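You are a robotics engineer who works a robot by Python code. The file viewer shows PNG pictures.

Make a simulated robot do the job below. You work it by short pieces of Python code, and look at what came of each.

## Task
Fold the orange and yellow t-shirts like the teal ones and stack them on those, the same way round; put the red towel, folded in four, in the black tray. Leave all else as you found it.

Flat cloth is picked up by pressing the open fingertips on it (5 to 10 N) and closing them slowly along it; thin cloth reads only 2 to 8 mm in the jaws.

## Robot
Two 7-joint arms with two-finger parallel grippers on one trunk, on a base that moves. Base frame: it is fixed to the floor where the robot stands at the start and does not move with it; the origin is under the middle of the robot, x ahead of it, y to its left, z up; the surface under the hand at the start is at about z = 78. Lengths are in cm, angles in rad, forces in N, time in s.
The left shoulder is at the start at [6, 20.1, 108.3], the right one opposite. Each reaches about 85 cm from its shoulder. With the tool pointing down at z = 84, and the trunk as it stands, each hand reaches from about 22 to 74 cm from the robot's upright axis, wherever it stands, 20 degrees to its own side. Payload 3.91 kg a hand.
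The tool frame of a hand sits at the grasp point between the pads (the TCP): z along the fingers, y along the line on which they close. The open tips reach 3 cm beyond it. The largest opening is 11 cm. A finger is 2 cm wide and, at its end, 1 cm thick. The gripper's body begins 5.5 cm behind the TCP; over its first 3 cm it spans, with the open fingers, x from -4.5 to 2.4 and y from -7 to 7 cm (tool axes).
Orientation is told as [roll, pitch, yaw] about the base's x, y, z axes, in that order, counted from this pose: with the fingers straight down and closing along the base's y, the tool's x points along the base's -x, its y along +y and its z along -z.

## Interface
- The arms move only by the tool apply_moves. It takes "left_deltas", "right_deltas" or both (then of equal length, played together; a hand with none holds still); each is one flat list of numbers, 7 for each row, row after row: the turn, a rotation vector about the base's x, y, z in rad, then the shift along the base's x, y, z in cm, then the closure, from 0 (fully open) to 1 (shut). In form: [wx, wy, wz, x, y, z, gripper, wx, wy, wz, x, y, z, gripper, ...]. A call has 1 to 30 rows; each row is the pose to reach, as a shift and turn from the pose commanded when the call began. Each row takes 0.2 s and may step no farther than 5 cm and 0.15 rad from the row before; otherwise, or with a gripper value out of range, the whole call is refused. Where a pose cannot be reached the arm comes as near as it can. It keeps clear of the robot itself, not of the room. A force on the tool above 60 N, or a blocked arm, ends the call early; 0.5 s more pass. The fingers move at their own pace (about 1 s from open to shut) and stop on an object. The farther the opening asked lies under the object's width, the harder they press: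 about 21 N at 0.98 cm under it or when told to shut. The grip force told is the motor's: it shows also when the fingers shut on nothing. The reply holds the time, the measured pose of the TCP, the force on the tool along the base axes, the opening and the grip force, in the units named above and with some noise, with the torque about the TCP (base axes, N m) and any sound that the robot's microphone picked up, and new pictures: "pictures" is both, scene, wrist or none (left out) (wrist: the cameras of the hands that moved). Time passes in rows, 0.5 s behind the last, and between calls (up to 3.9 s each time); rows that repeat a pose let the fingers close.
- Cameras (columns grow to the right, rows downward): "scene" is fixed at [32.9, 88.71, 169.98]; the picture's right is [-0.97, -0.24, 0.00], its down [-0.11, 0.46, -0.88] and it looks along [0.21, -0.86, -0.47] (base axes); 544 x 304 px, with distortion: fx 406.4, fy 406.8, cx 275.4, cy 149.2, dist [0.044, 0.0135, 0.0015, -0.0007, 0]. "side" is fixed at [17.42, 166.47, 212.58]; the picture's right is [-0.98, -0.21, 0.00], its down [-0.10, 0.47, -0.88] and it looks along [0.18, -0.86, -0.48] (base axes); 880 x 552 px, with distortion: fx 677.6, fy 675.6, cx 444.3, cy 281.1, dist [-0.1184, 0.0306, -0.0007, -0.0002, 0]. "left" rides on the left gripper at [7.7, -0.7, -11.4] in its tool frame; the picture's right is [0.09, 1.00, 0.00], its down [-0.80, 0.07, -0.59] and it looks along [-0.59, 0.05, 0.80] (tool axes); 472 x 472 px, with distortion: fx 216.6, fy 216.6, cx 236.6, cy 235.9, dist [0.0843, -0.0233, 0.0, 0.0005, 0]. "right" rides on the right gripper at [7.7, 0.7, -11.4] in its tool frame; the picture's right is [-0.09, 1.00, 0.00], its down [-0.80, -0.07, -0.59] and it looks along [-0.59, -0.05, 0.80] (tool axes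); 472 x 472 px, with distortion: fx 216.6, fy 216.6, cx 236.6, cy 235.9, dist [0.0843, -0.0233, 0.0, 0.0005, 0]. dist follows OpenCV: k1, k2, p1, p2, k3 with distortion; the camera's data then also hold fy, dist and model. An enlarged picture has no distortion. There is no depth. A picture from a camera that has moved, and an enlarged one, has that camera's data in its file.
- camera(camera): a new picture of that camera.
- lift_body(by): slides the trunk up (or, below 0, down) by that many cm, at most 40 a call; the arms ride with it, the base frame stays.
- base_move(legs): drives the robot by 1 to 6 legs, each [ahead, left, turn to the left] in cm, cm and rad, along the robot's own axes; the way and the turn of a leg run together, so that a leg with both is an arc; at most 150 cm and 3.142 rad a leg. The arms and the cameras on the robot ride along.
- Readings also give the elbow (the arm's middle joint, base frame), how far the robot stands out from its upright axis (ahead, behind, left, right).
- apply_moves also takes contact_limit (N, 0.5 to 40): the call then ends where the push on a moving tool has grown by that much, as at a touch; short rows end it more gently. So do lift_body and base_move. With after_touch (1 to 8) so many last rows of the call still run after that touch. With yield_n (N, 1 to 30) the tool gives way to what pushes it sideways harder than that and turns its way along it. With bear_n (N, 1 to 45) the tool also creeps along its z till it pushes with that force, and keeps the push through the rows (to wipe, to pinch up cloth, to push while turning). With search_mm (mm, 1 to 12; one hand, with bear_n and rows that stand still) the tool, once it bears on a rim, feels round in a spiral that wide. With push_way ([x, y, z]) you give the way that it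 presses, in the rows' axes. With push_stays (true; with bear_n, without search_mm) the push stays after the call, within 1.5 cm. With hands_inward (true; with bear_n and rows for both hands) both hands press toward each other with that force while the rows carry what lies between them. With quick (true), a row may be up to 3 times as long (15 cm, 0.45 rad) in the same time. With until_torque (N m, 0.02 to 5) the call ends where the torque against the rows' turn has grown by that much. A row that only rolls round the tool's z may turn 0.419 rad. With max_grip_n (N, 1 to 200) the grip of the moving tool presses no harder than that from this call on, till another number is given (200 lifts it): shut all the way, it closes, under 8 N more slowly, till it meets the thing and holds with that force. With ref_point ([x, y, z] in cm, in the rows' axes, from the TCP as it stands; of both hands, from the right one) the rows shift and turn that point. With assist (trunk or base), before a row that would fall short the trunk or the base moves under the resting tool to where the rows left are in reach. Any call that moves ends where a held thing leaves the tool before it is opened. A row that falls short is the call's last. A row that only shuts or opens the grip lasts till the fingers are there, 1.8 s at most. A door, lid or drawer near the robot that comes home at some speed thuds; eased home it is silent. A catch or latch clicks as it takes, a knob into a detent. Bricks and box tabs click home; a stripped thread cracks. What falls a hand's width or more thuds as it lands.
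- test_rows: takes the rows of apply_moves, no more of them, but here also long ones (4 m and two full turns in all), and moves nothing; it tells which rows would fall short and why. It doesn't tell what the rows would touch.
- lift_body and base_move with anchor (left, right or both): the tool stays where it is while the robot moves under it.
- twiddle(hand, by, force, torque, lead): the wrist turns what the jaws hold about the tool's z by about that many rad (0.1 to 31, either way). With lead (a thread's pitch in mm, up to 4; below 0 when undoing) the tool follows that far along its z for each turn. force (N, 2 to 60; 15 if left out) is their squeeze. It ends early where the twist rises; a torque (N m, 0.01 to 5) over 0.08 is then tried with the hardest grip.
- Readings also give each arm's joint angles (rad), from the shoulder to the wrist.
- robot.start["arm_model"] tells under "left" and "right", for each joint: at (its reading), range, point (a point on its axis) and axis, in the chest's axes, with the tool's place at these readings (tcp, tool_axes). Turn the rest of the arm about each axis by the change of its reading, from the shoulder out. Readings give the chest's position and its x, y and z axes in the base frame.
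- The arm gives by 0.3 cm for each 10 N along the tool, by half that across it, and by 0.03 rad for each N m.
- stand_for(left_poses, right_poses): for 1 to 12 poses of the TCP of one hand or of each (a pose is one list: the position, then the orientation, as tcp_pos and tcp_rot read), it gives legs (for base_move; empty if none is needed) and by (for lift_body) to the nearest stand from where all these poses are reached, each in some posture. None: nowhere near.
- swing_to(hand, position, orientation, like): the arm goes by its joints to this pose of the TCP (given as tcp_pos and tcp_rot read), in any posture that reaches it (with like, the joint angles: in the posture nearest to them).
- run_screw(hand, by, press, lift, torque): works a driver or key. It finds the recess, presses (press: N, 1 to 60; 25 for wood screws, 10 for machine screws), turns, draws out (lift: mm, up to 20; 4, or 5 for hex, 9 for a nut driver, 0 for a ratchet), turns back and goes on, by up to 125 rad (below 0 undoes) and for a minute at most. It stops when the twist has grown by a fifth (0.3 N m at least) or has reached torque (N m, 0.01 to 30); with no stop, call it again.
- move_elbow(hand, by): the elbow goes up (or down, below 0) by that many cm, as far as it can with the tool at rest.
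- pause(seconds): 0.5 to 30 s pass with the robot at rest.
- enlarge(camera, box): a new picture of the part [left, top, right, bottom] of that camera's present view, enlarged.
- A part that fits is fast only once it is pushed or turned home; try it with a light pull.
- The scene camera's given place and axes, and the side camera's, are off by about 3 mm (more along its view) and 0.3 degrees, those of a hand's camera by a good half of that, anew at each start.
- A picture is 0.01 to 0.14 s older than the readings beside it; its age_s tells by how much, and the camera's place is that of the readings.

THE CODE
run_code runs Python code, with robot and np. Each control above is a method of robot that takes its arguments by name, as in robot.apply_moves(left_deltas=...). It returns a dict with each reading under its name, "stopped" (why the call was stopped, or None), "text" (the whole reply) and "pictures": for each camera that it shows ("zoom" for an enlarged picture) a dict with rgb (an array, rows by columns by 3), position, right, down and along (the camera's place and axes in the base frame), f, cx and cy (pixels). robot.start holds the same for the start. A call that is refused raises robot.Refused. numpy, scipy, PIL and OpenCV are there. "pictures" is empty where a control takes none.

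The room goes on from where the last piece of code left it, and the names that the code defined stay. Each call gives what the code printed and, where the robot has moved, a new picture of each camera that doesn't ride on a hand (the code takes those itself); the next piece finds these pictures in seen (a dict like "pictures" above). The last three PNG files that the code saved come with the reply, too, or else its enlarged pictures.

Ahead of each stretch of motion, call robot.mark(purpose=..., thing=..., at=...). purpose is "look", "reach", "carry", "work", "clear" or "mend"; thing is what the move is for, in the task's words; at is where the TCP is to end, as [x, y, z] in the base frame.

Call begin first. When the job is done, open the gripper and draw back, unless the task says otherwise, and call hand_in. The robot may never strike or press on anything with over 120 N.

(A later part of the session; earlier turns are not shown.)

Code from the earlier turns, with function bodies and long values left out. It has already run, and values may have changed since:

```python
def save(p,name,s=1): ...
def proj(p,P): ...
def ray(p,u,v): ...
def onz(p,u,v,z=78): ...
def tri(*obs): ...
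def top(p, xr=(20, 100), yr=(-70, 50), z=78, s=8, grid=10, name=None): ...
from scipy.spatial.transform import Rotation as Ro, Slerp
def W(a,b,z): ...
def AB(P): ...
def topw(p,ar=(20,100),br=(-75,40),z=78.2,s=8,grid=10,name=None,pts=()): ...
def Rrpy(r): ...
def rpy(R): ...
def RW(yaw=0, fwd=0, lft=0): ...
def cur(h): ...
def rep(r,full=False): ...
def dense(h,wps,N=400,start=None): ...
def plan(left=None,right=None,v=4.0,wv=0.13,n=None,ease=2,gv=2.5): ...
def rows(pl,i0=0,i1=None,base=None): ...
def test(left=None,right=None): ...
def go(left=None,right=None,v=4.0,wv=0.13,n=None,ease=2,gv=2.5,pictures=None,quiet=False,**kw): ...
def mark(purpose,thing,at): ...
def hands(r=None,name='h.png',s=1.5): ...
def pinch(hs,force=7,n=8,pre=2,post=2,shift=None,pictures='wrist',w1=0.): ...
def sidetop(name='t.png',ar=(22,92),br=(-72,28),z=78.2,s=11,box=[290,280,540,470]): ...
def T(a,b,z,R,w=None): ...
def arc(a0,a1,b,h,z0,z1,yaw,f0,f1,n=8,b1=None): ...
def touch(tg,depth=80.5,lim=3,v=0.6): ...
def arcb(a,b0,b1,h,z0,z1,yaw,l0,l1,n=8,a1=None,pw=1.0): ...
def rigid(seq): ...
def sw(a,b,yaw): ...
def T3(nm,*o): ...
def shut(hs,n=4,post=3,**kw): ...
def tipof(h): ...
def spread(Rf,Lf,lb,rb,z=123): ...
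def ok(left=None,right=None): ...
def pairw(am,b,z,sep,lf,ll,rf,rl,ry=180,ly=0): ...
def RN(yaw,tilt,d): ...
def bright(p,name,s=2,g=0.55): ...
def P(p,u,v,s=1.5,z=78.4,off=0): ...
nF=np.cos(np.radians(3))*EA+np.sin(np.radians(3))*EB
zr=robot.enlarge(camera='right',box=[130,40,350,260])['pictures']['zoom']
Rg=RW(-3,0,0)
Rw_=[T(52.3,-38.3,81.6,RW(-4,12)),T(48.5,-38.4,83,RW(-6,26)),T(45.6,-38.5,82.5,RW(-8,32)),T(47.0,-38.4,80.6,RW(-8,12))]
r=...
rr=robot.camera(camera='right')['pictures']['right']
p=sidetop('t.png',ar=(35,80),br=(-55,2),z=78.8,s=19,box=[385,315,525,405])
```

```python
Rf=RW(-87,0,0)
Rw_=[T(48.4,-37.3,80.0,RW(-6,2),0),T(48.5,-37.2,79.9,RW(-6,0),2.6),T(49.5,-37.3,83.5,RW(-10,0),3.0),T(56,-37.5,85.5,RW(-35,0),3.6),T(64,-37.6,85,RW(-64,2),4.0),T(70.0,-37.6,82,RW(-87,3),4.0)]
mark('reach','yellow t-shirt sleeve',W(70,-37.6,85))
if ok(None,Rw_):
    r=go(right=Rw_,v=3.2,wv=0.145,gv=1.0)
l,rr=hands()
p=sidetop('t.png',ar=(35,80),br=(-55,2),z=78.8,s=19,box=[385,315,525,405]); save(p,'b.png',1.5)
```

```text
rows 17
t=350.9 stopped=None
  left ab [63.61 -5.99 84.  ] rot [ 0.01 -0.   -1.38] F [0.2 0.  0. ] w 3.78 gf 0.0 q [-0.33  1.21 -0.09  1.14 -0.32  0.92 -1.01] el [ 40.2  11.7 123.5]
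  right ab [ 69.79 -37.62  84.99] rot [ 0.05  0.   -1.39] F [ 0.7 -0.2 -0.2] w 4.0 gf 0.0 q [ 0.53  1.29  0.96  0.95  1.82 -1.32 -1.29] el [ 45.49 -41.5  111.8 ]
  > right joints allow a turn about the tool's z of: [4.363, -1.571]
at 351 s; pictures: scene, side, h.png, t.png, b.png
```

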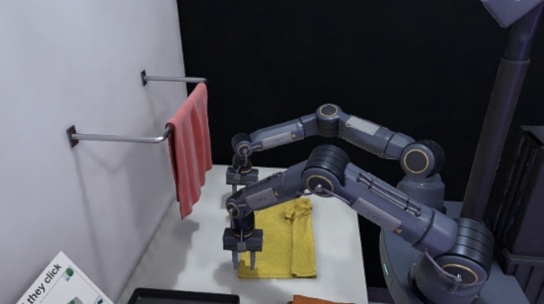

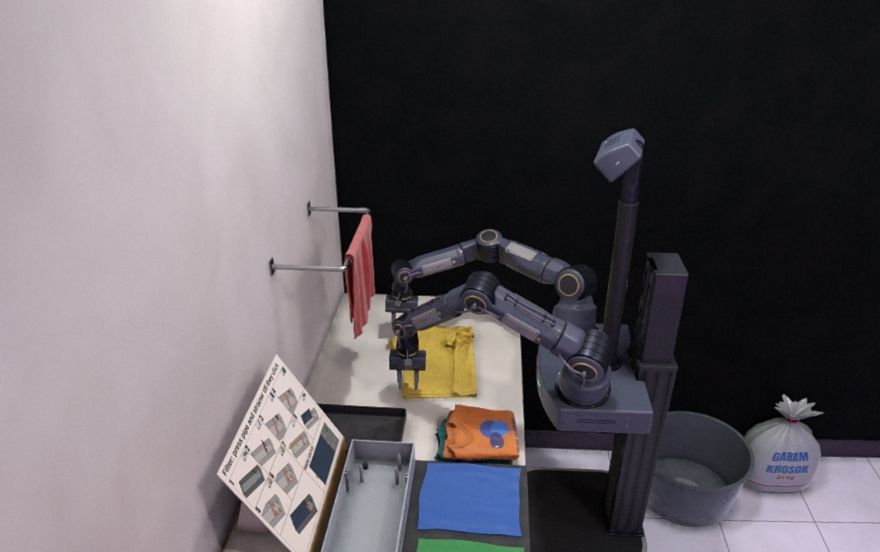

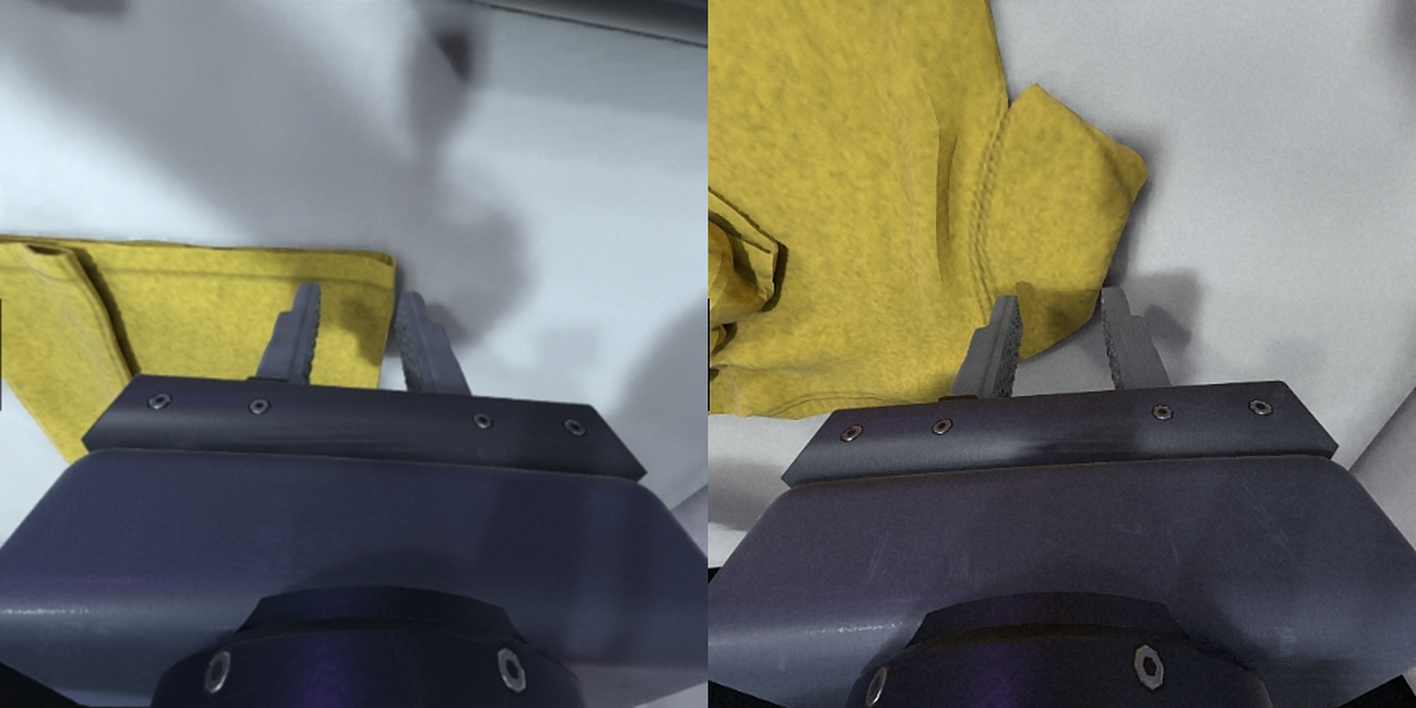

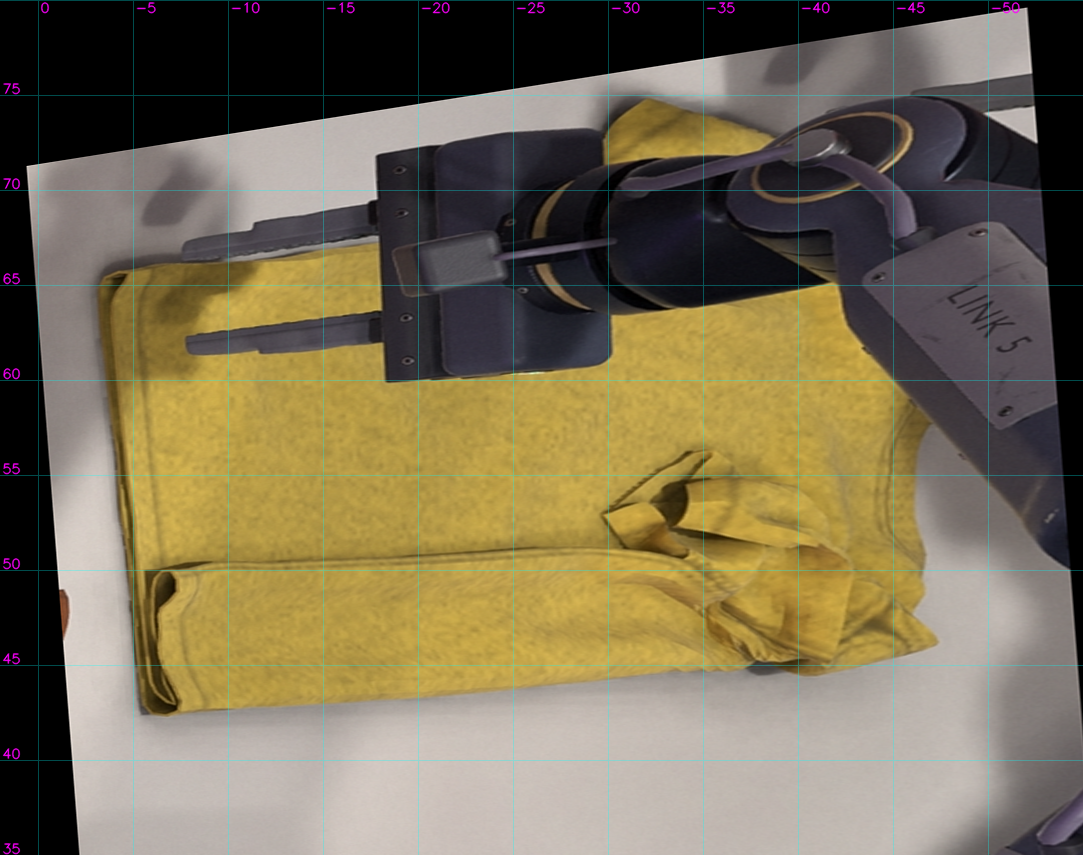

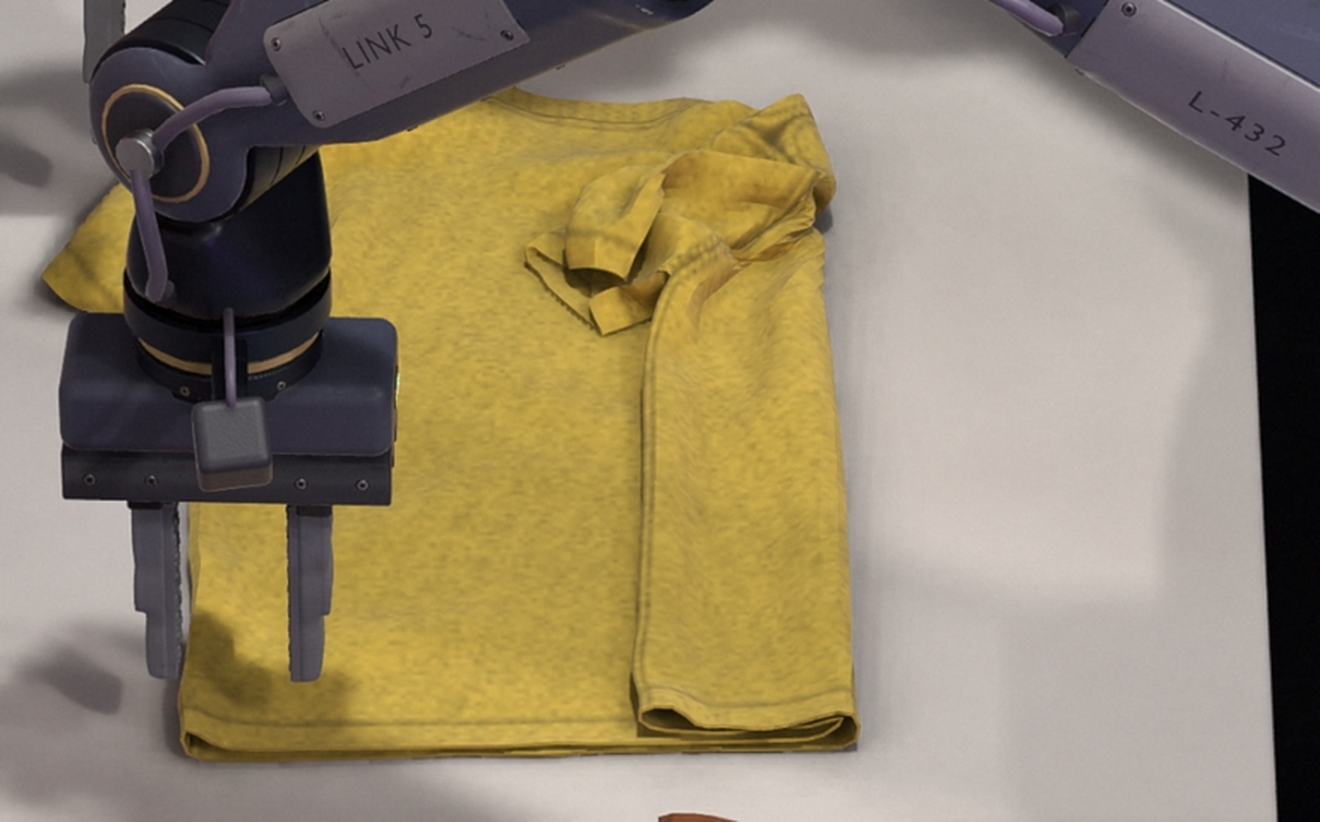

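```python
Lw=[T(64.1,-6.0,79.8,RW(-87,-3),3.8)]; Rw_=[T(70.1,-37.6,79.9,RW(-87,0),4.0)]
mark('reach','yellow t-shirt',W(70.1,-37.6,81.4))
if ok(Lw,Rw_):
    r=go(left=Lw,right=Rw_,v=2.0,ease=1,quiet=True)
    pl_=AB(cur('left')[0]); pr_=AB(cur('right')[0])
    r=touch(dict(left=(pl_[0],pl_[1],80.6),right=(pr_[0],pr_[1],80.8)),lim=3,v=0.6)
    print(tipof('left'),tipof('right'))
    l0,r0=hands(name='a.png')
    r=pinch(['left','right'],force=7,n=8,pre=3,post=2,shift={'left':-1.7*nF,'right':-1.7*nF})
    l,rr=hands(r); print(tipof('left'),tipof('right'))
```

```text
rows 4
t=353.5 stopped=stopped in row 4 (left hand): the force on the tool changed by as much as was asked; the commanded pose now lies on the row's line, as far along as the tool got
  left ab [64.28 -5.97 81.16] rot [-0.05  0.01 -1.38] F [0.2 0.3 1. ] w 3.78 gf 0.1 q [-0.3   1.31 -0.07  1.01 -0.3   0.99 -1.05] el [ 41.6  11.5 120.1]
  right ab [ 70.15 -37.59  81.26] rot [-0.   -0.   -1.38] F [ 1.1 -0.1  1.6] w 4.0 gf 0.0 q [ 0.5   1.38  0.93  0.84  1.81 -1.33 -1.36] el [ 46.4 -39.7 109.3]
  > left joints allow a turn about the tool's z of: [2.269, -4.538]
  > right joints allow a turn about the tool's z of: [4.363, -1.571]
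  > stopped in row 4 (left hand): the force on the tool changed by as much as was asked; the commanded pose now lies on the row's line, as far along as the tool got
[64.12 -5.95 78.16] [ 70.14 -37.6   78.26]
t=356.3 stopped=None
  left ab [62.72 -6.05 81.18] rot [-0.05  0.01 -1.38] F [1.5 0.4 6. ] w 0.59 gf 3.4 q [-0.31  1.27 -0.08  1.1  -0.31  0.94 -1.02] el [ 41.1  11.5 121.3]
  right ab [ 68.56 -37.65  81.22] rot [ 0.01 -0.   -1.38] F [2.6 0.8 6.1] w 0.66 gf 3.5 q [ 0.55  1.34  0.93  0.95  1.8  -1.3  -1.3 ] el [ 45.6 -41.5 109.9]
  > left joints allow a turn about the tool's z of: [2.269, -4.712]
  > right joints allow a turn about the tool's z of: [4.363, -1.571]
[62.56 -6.04 78.18] [ 68.58 -37.65  78.22]
at 356 s; pictures: scene, side, a.png, h.png
```

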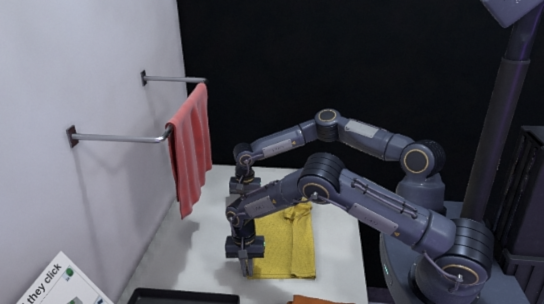

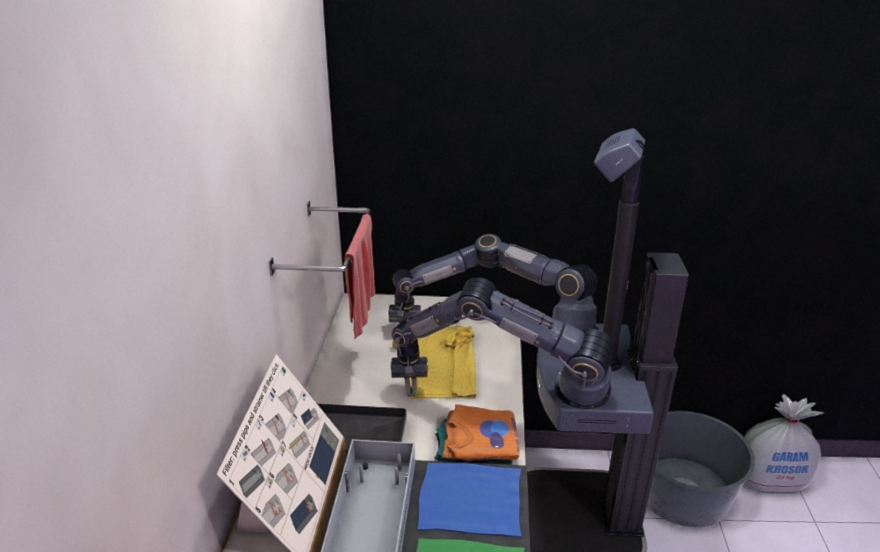

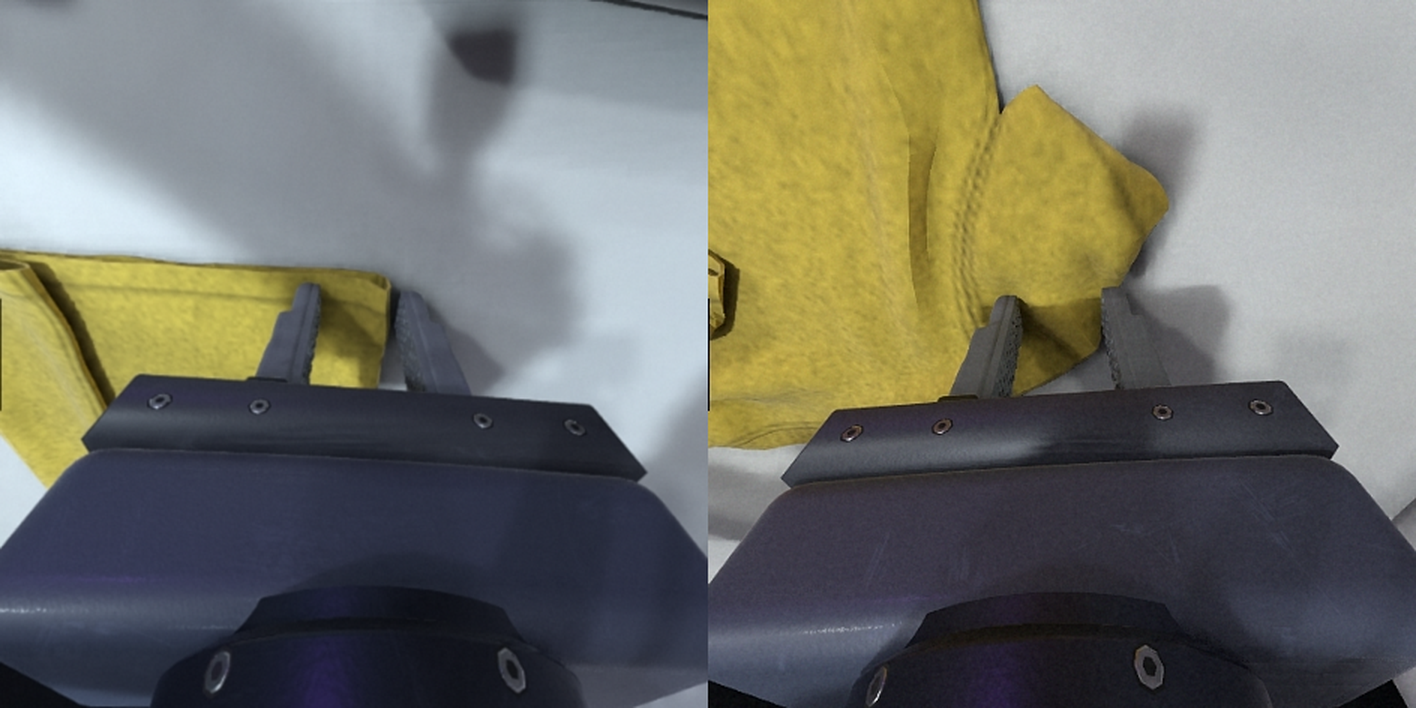

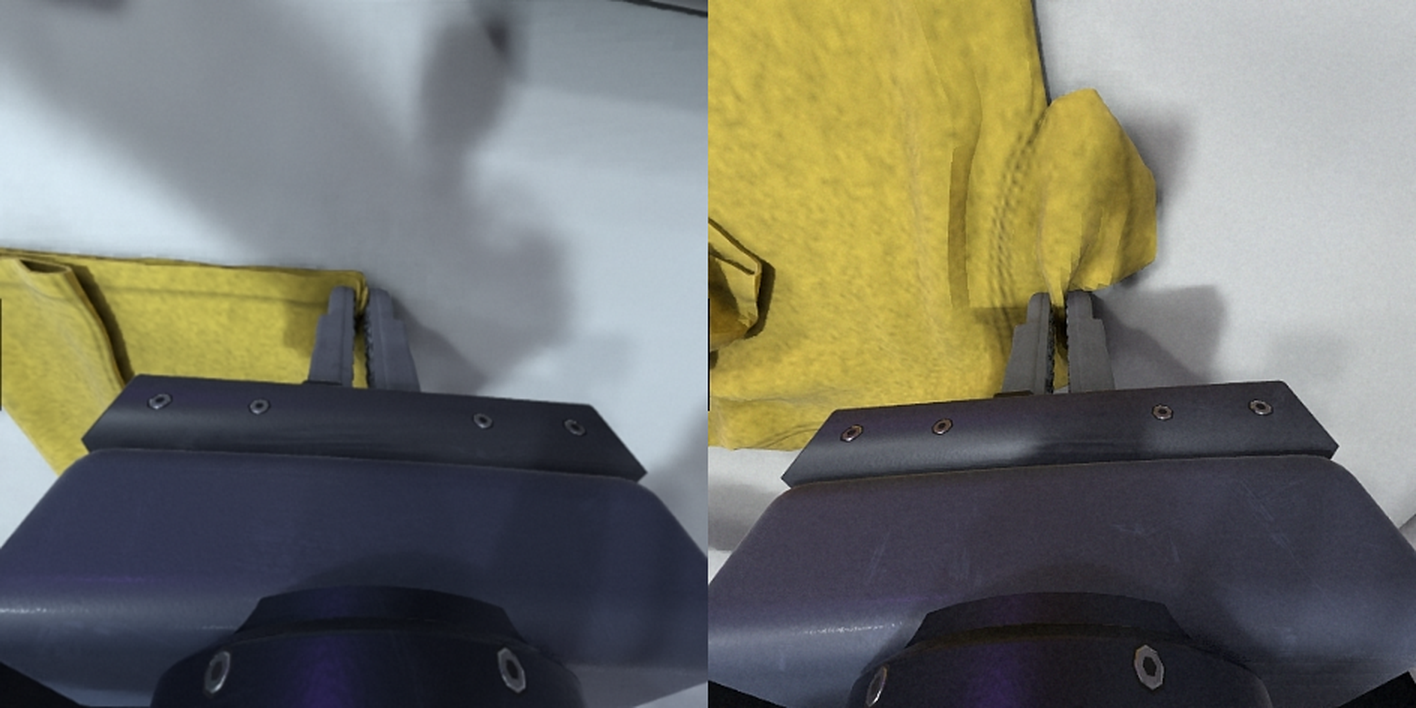

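```python
Lw=arc(62.56,59.3,-6.04,1.5,78.3,79.8,-87,-3,25,b1=-6.25)
Rw_=arc(68.58,60.0,-37.65,3.4,78.3,80.0,-87,0,25,b1=-38.1)
mark('work','yellow t-shirt',Rw_[-1][0])
if ok(Lw,Rw_):
    r=go(left=Lw,right=Rw_,v=1.4,wv=0.07)
l,rr=hands()
p=sidetop('t.png',ar=(35,80),br=(-55,2),z=78.8,s=19,box=[385,315,525,405]); save(p,'b.png',1.5)
```

```text
rows 12
t=359.3 stopped=None
  left ab [57.89 -6.27 82.2 ] rot [ 0.43 -0.03 -1.39] F [0.  0.1 0.5] w 0.32 gf 20.7 q [-0.74  1.17 -0.51  1.73 -0.45  0.09 -0.57] el [ 34.5   1.1 128.3]
  right ab [ 58.66 -38.14  82.3 ] rot [ 0.43 -0.02 -1.39] F [0.3 0.  0.2] w 0.62 gf 2.7 q [ 0.93  1.07  0.9   1.81  1.28 -0.79 -0.65] el [ 36.7 -51.8 115.8]
  > left joints allow a turn about the tool's z of: [3.142, -5.061]
  > right joints allow a turn about the tool's z of: [4.189, -2.443]
at 359 s; pictures: scene, side, h.png, t.png, b.png
```

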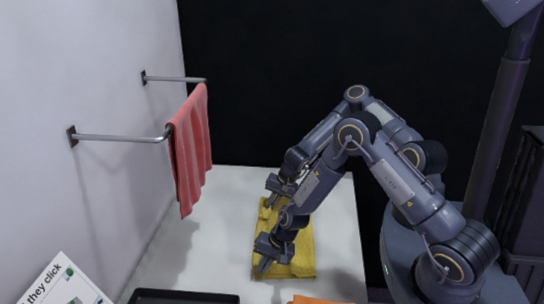

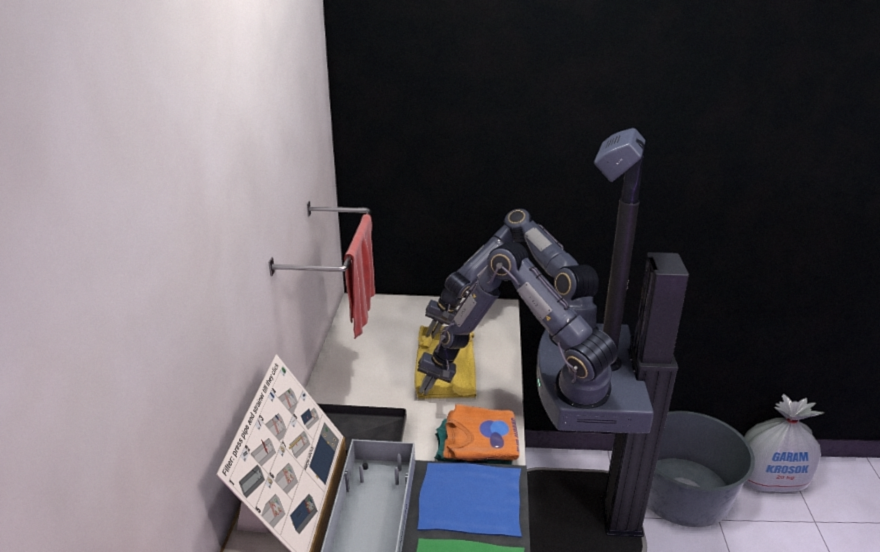

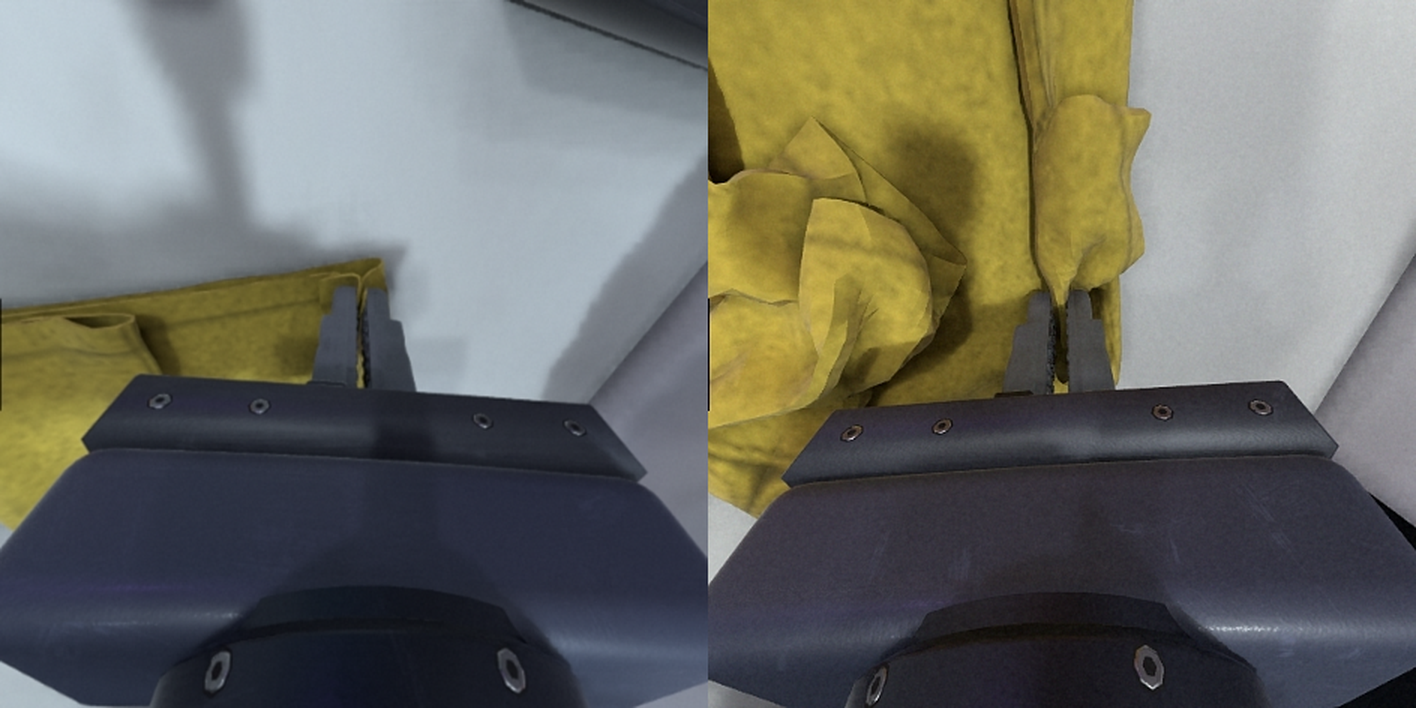

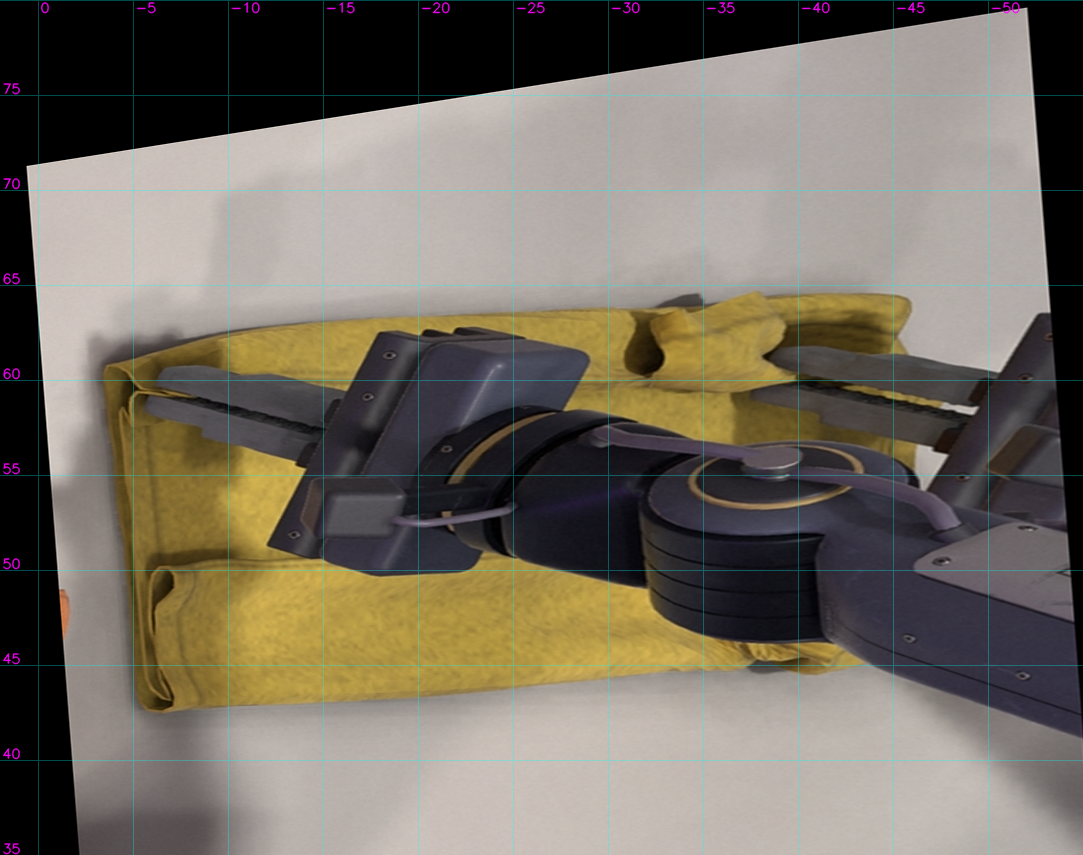

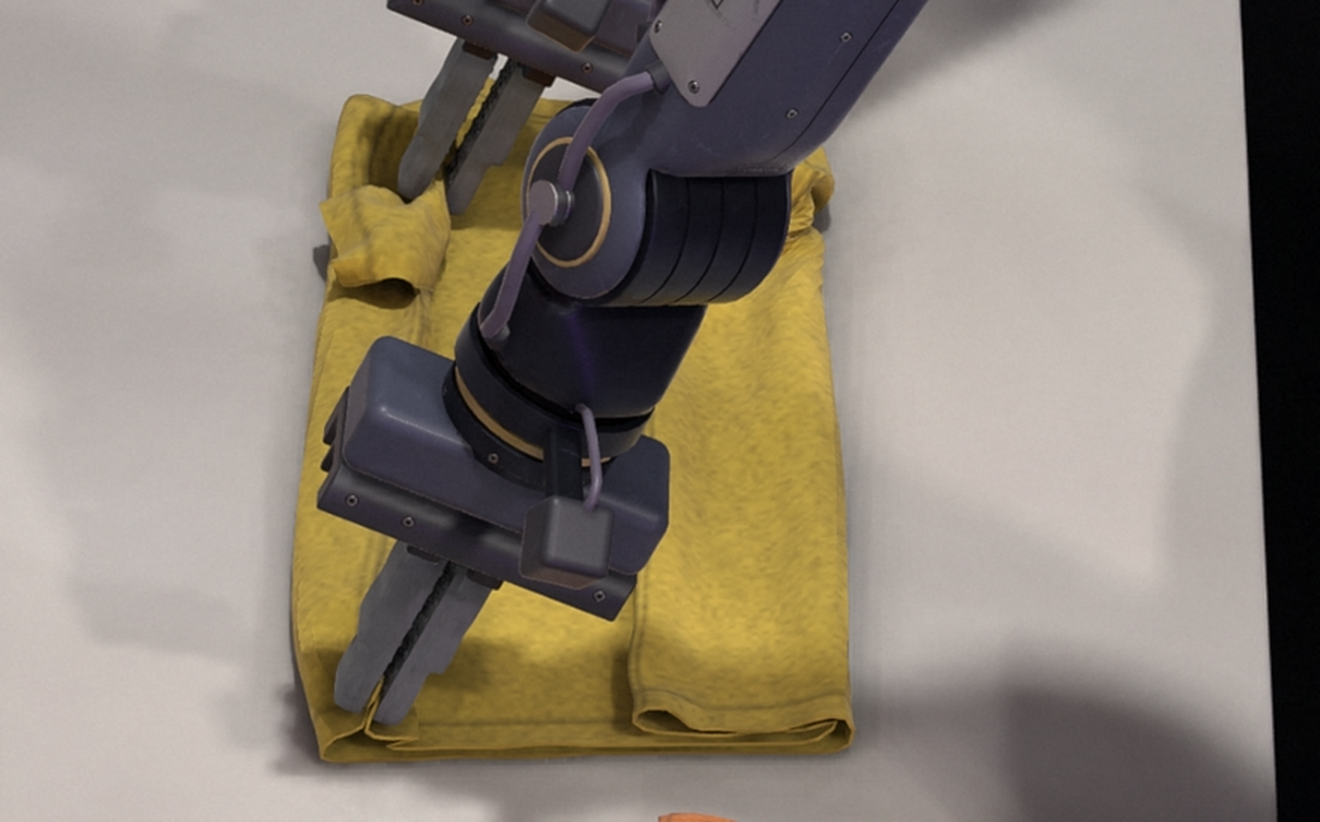

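```python
Lw=[T(58.3,-6.2,80.1,RW(-87,25)),T(57.3,-6.2,79.7,RW(-87,25))]
Rw_=[T(58.7,-38.2,80.4,RW(-87,20)),T(57.5,-38.3,80.1,RW(-87,12))]
mark('work','yellow t-shirt',Rw_[-1][0])
r=go(left=Lw,right=Rw_,v=1.0,wv=0.07,ease=1)
l,rr=hands()
p=sidetop('t.png',ar=(35,80),br=(-55,2),z=78.8,s=19,box=[385,315,525,405]); save(p,'b.png',1.5)
```

```text
rows 5
t=360.7 stopped=None
  left ab [56.04 -6.22 82.48] rot [ 0.43 -0.02 -1.39] F [ 0.  -0.3  0.8] w 0.32 gf 20.9 q [-0.8   1.16 -0.54  1.79 -0.44  0.06 -0.55] el [ 33.4  -0.  129. ]
  right ab [ 56.84 -38.31  83.11] rot [ 0.21 -0.01 -1.38] F [ 0.5  0.2 -0.1] w 0.62 gf 2.8 q [ 0.87  1.04  0.91  1.72  1.61 -0.96 -0.88] el [ 37.5 -50.8 117. ]
  > left joints allow a turn about the tool's z of: [3.316, -5.236]
  > right joints allow a turn about the tool's z of: [3.84, -2.094]
at 361 s; pictures: scene, side, h.png, t.png, b.png
```

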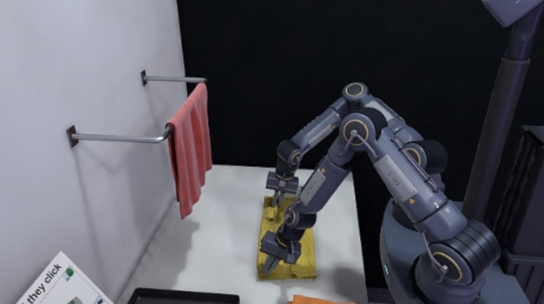

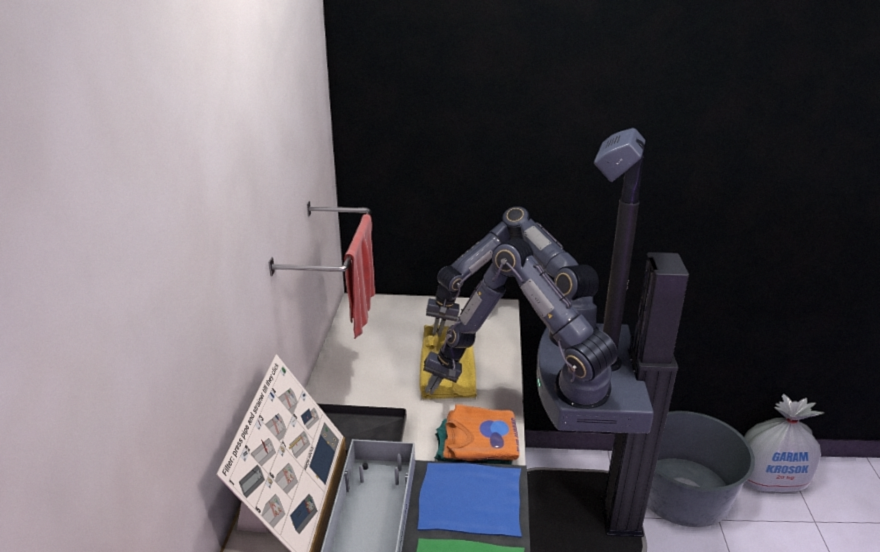

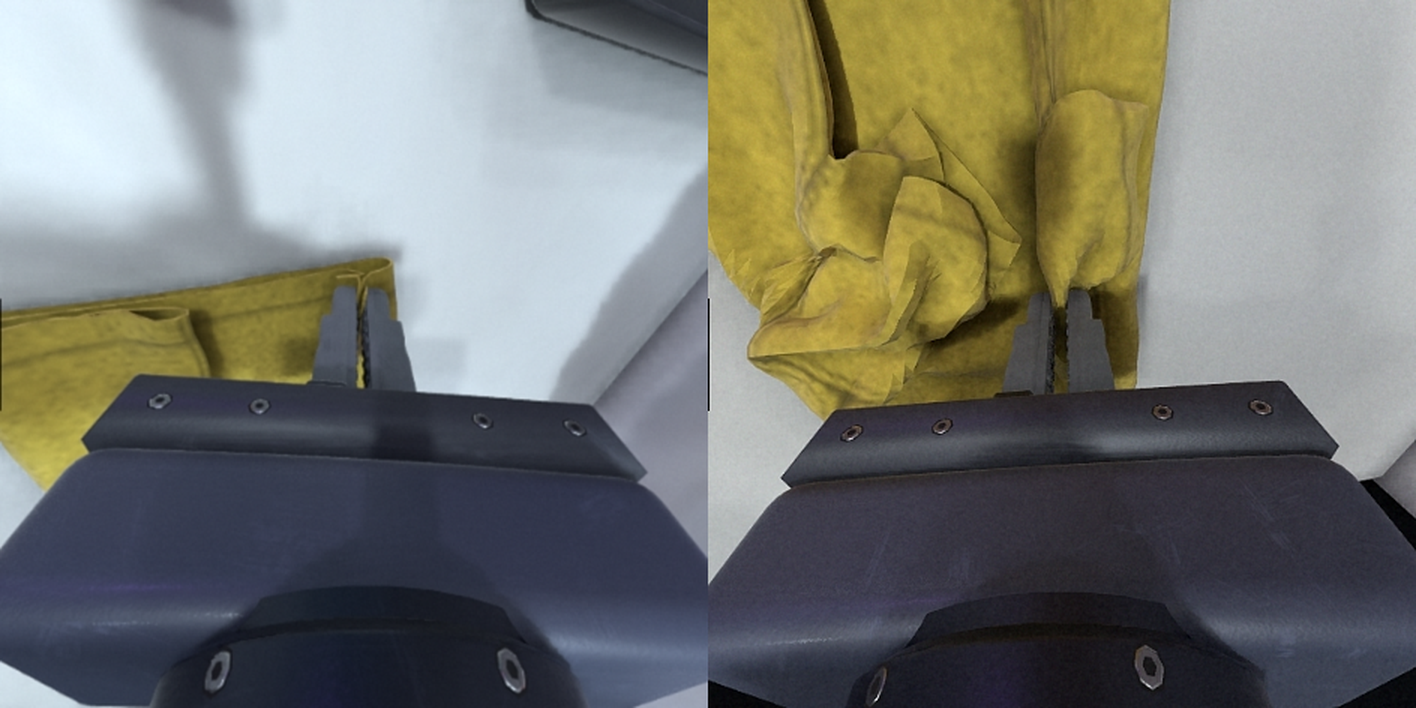

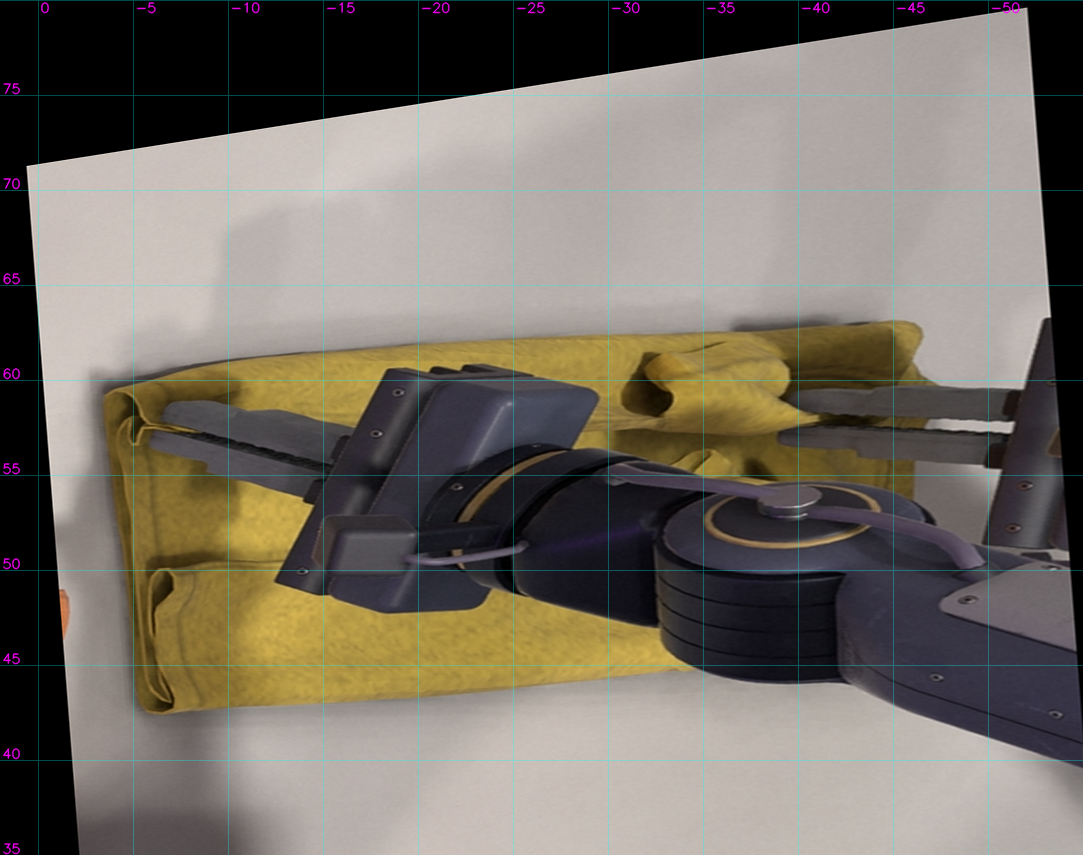

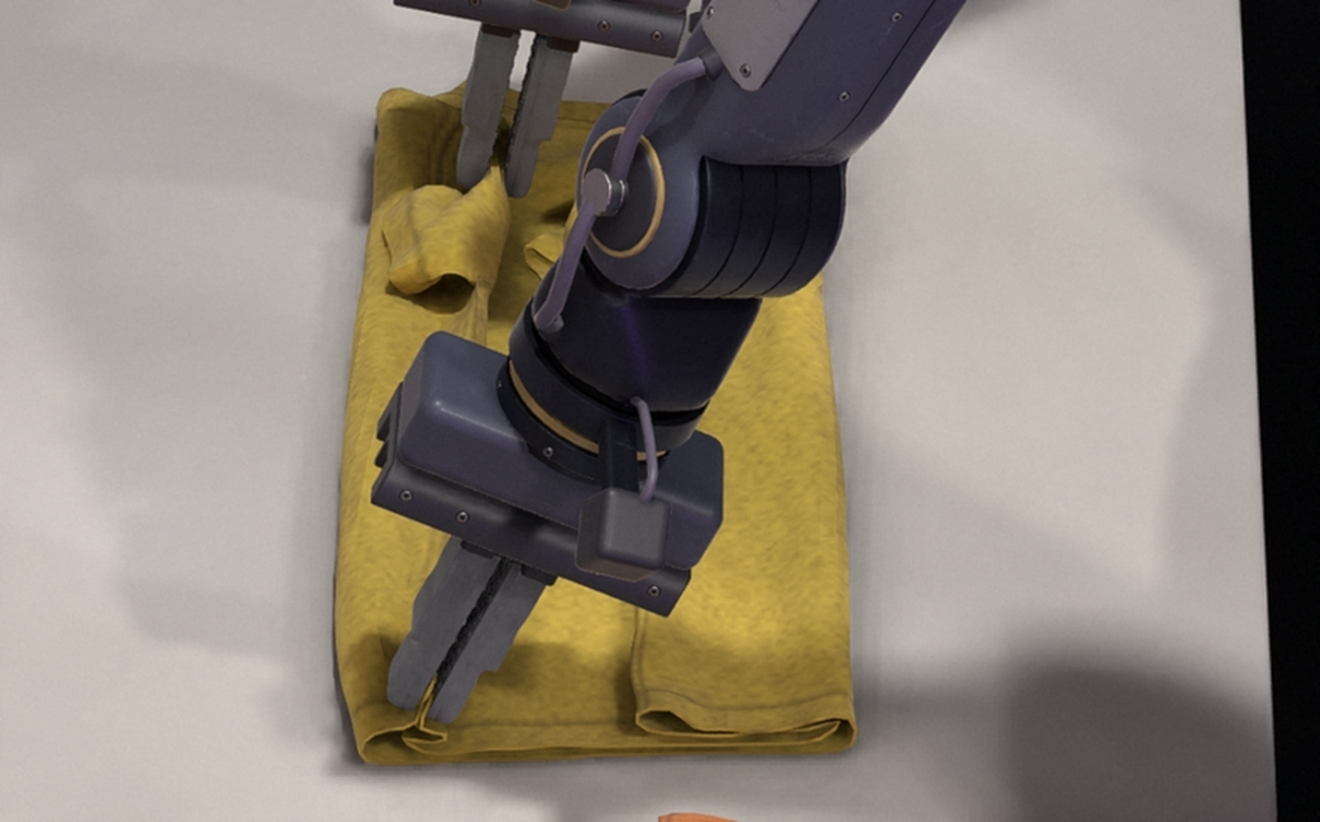

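```python
def tl(left=None,right=None):
    kw={}
    for h,wp in (('left',left),('right',right)):
        if not wp: continue
        p0,R0,w=cur(h); rws=[]
        for p,R,_ in wp: rws+=[*Ro.from_matrix(R@R0.T).as_rotvec(),*(p-p0),0.5]
        kw[h+'_deltas']=[float(x) for x in rws]
    t=robot.test_rows(**kw)['text']; print(t); return t.startswith('every row')
def seq(sgn):
    L=[];R=[]
    ry=-177 if sgn<0 else 183
    L+=[T(52,-6,84,RW(-60,10)),T(47,-7,84,RW(-25,8)),T(45,-7,83,RW(0,8))]
    R+=[T(57,-32,86,RW(-87+(ry+87)/3,5)),T(58,-20,86,RW(-87+(ry+87)*2/3,5)),T(58,-7,83,RW(ry,0))]
    L+=[T(44.3,-7.5,78.4,RW(3,8))]; R+=[T(57.6,-6.3,78.4,RW(ry,-2))]          #4
    L+=[T(45.5,-24,90,RW(3,10,5))]; R+=[T(58.8,-23,90,RW(ry,-2,5))]   #5
    L+=[T(46.3,-39,81.5,RW(3,10,10))]; R+=[T(59.6,-38,81.5,RW(ry,-2,10))] #6
    L+=[T(46.5,-44,81,RW(3,10,0))]; R+=[T(59.8,-43,81,RW(ry,-2,0))] #7
    L+=[T(45.5,-26.5,78.5,RW(3,8,0))]; R+=[T(60.5,-25.6,78.5,RW(ry,-2,0))] #8
    L+=[T(45.5,-30,104,RW(3,8,0))]; R+=[T(60.5,-29,104,RW(ry,-2,0))] #9
    L+=[T(47.7,0,107,RW(-42,6,-6))]; R+=[T(58.3,-10.6,107,RW(ry-45,0,2))] #10
    L+=[T(53,24.5,105,RW(-85,0,-8))]; R+=[T(54,9.7,105,RW(ry-88,0,5))] #11
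    L+=[T(44,24,97,RW(-85,10,-8))]; R+=[T(45,9.2,97,RW(ry-88,10,5))] #12
    L+=[T(34.5,23.6,86.5,RW(-85,20,-8))]; R+=[T(35.8,8.8,86.5,RW(ry-88,20,5))] #13
    return L,R
tl(*seq(-1)); tl(*seq(1))
```

```text
every row is in reach
left hand would fall short: row 6, 7 (row 6: the arm would meet the other arm; short by 2.5 cm and 0.017 rad; another posture of the arm reaches the last pose; with assist the robot looks for a place from which the rows are in reach)
right hand would fall short: row 2, 3, 8 (row 2: joint 7 at its end (1 is at the shoulder); short by 6.1 cm and 0.82 rad; the last pose is in reach with the trunk moved by -35.0 cm; with assist the robot looks for a place from which the rows are in reach)
at 361 s; pictures: scene, side
```

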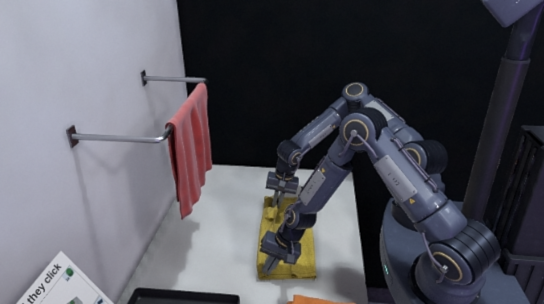

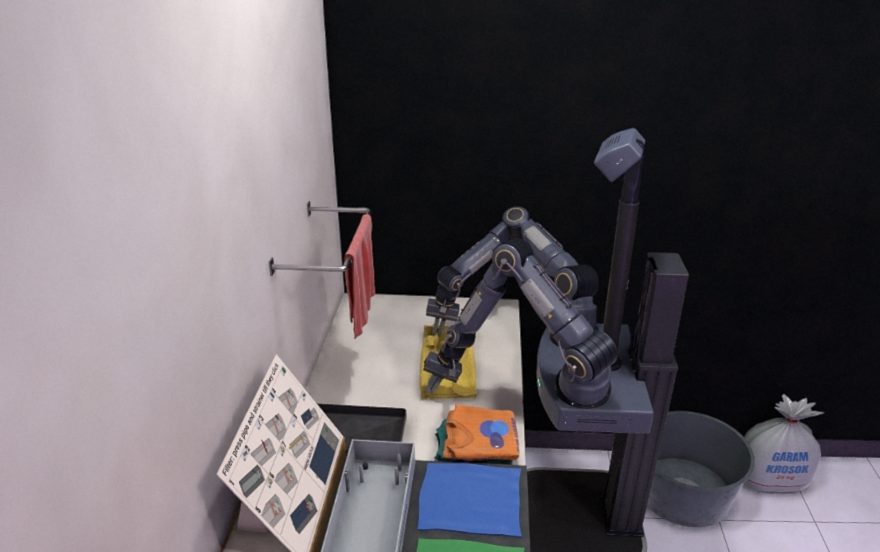

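```python
Lw=[T(57.1,-6.2,79.7,RW(-87,20),1.8),T(55.3,-6.3,79.4,RW(-87,8),1.8),T(53.3,-6.4,79.4,RW(-87,2),1.8),T(51,-6.6,82.5,RW(-75,4),2.6),T(47.5,-7,84,RW(-40,7),3.6),T(44.6,-7.8,83.5,RW(3,8),4.2)]
Rw_=[T(57.5,-38.3,80.1,RW(-87,12),2.2),T(57,-38.3,82.5,RW(-87,8),2.4),T(56.3,-37.5,85,RW(-90,5),2.8),T(57,-30,87,RW(-112,3),3.4),T(57.6,-18,86.5,RW(-145,0),4),T(57.8,-7.2,83.5,RW(-177,-2),4.2)]
mark('reach','yellow t-shirt hem',Rw_[-1][0])
if ok(Lw,Rw_):
    r=go(left=Lw,right=Rw_,v=4.0,wv=0.14,gv=0.9)
l,rr=hands()
p=sidetop('t.png',ar=(35,80),br=(-55,2),z=78.8,s=19,box=[385,315,525,405]); save(p,'b.png',1.5)
```

```text
rows 20
t=365.4 stopped=None
  left ab [44.22 -7.7  86.41] rot [-0.01 -0.13  0.19] F [0.2 0.4 0.5] w 4.22 gf 0.1 q [-0.97  0.97 -0.53  1.99  0.2   0.36  0.47] el [ 27.5   0.5 134.4]
  right ab [57.95 -7.12 86.51] rot [ 0.   -0.04 -2.96] F [ 0.6 -0.1 -0.9] w 3.98 gf 0.0 q [ 0.02  1.27  0.76  1.31  2.   -1.25  0.99] el [ 47.8 -26.3 117.6]
  > left joints allow a turn about the tool's z of: [4.712, -3.316]
  > right joints allow a turn about the tool's z of: [2.443, -4.014]
at 365 s; pictures: scene, side, h.png, t.png, b.png
```

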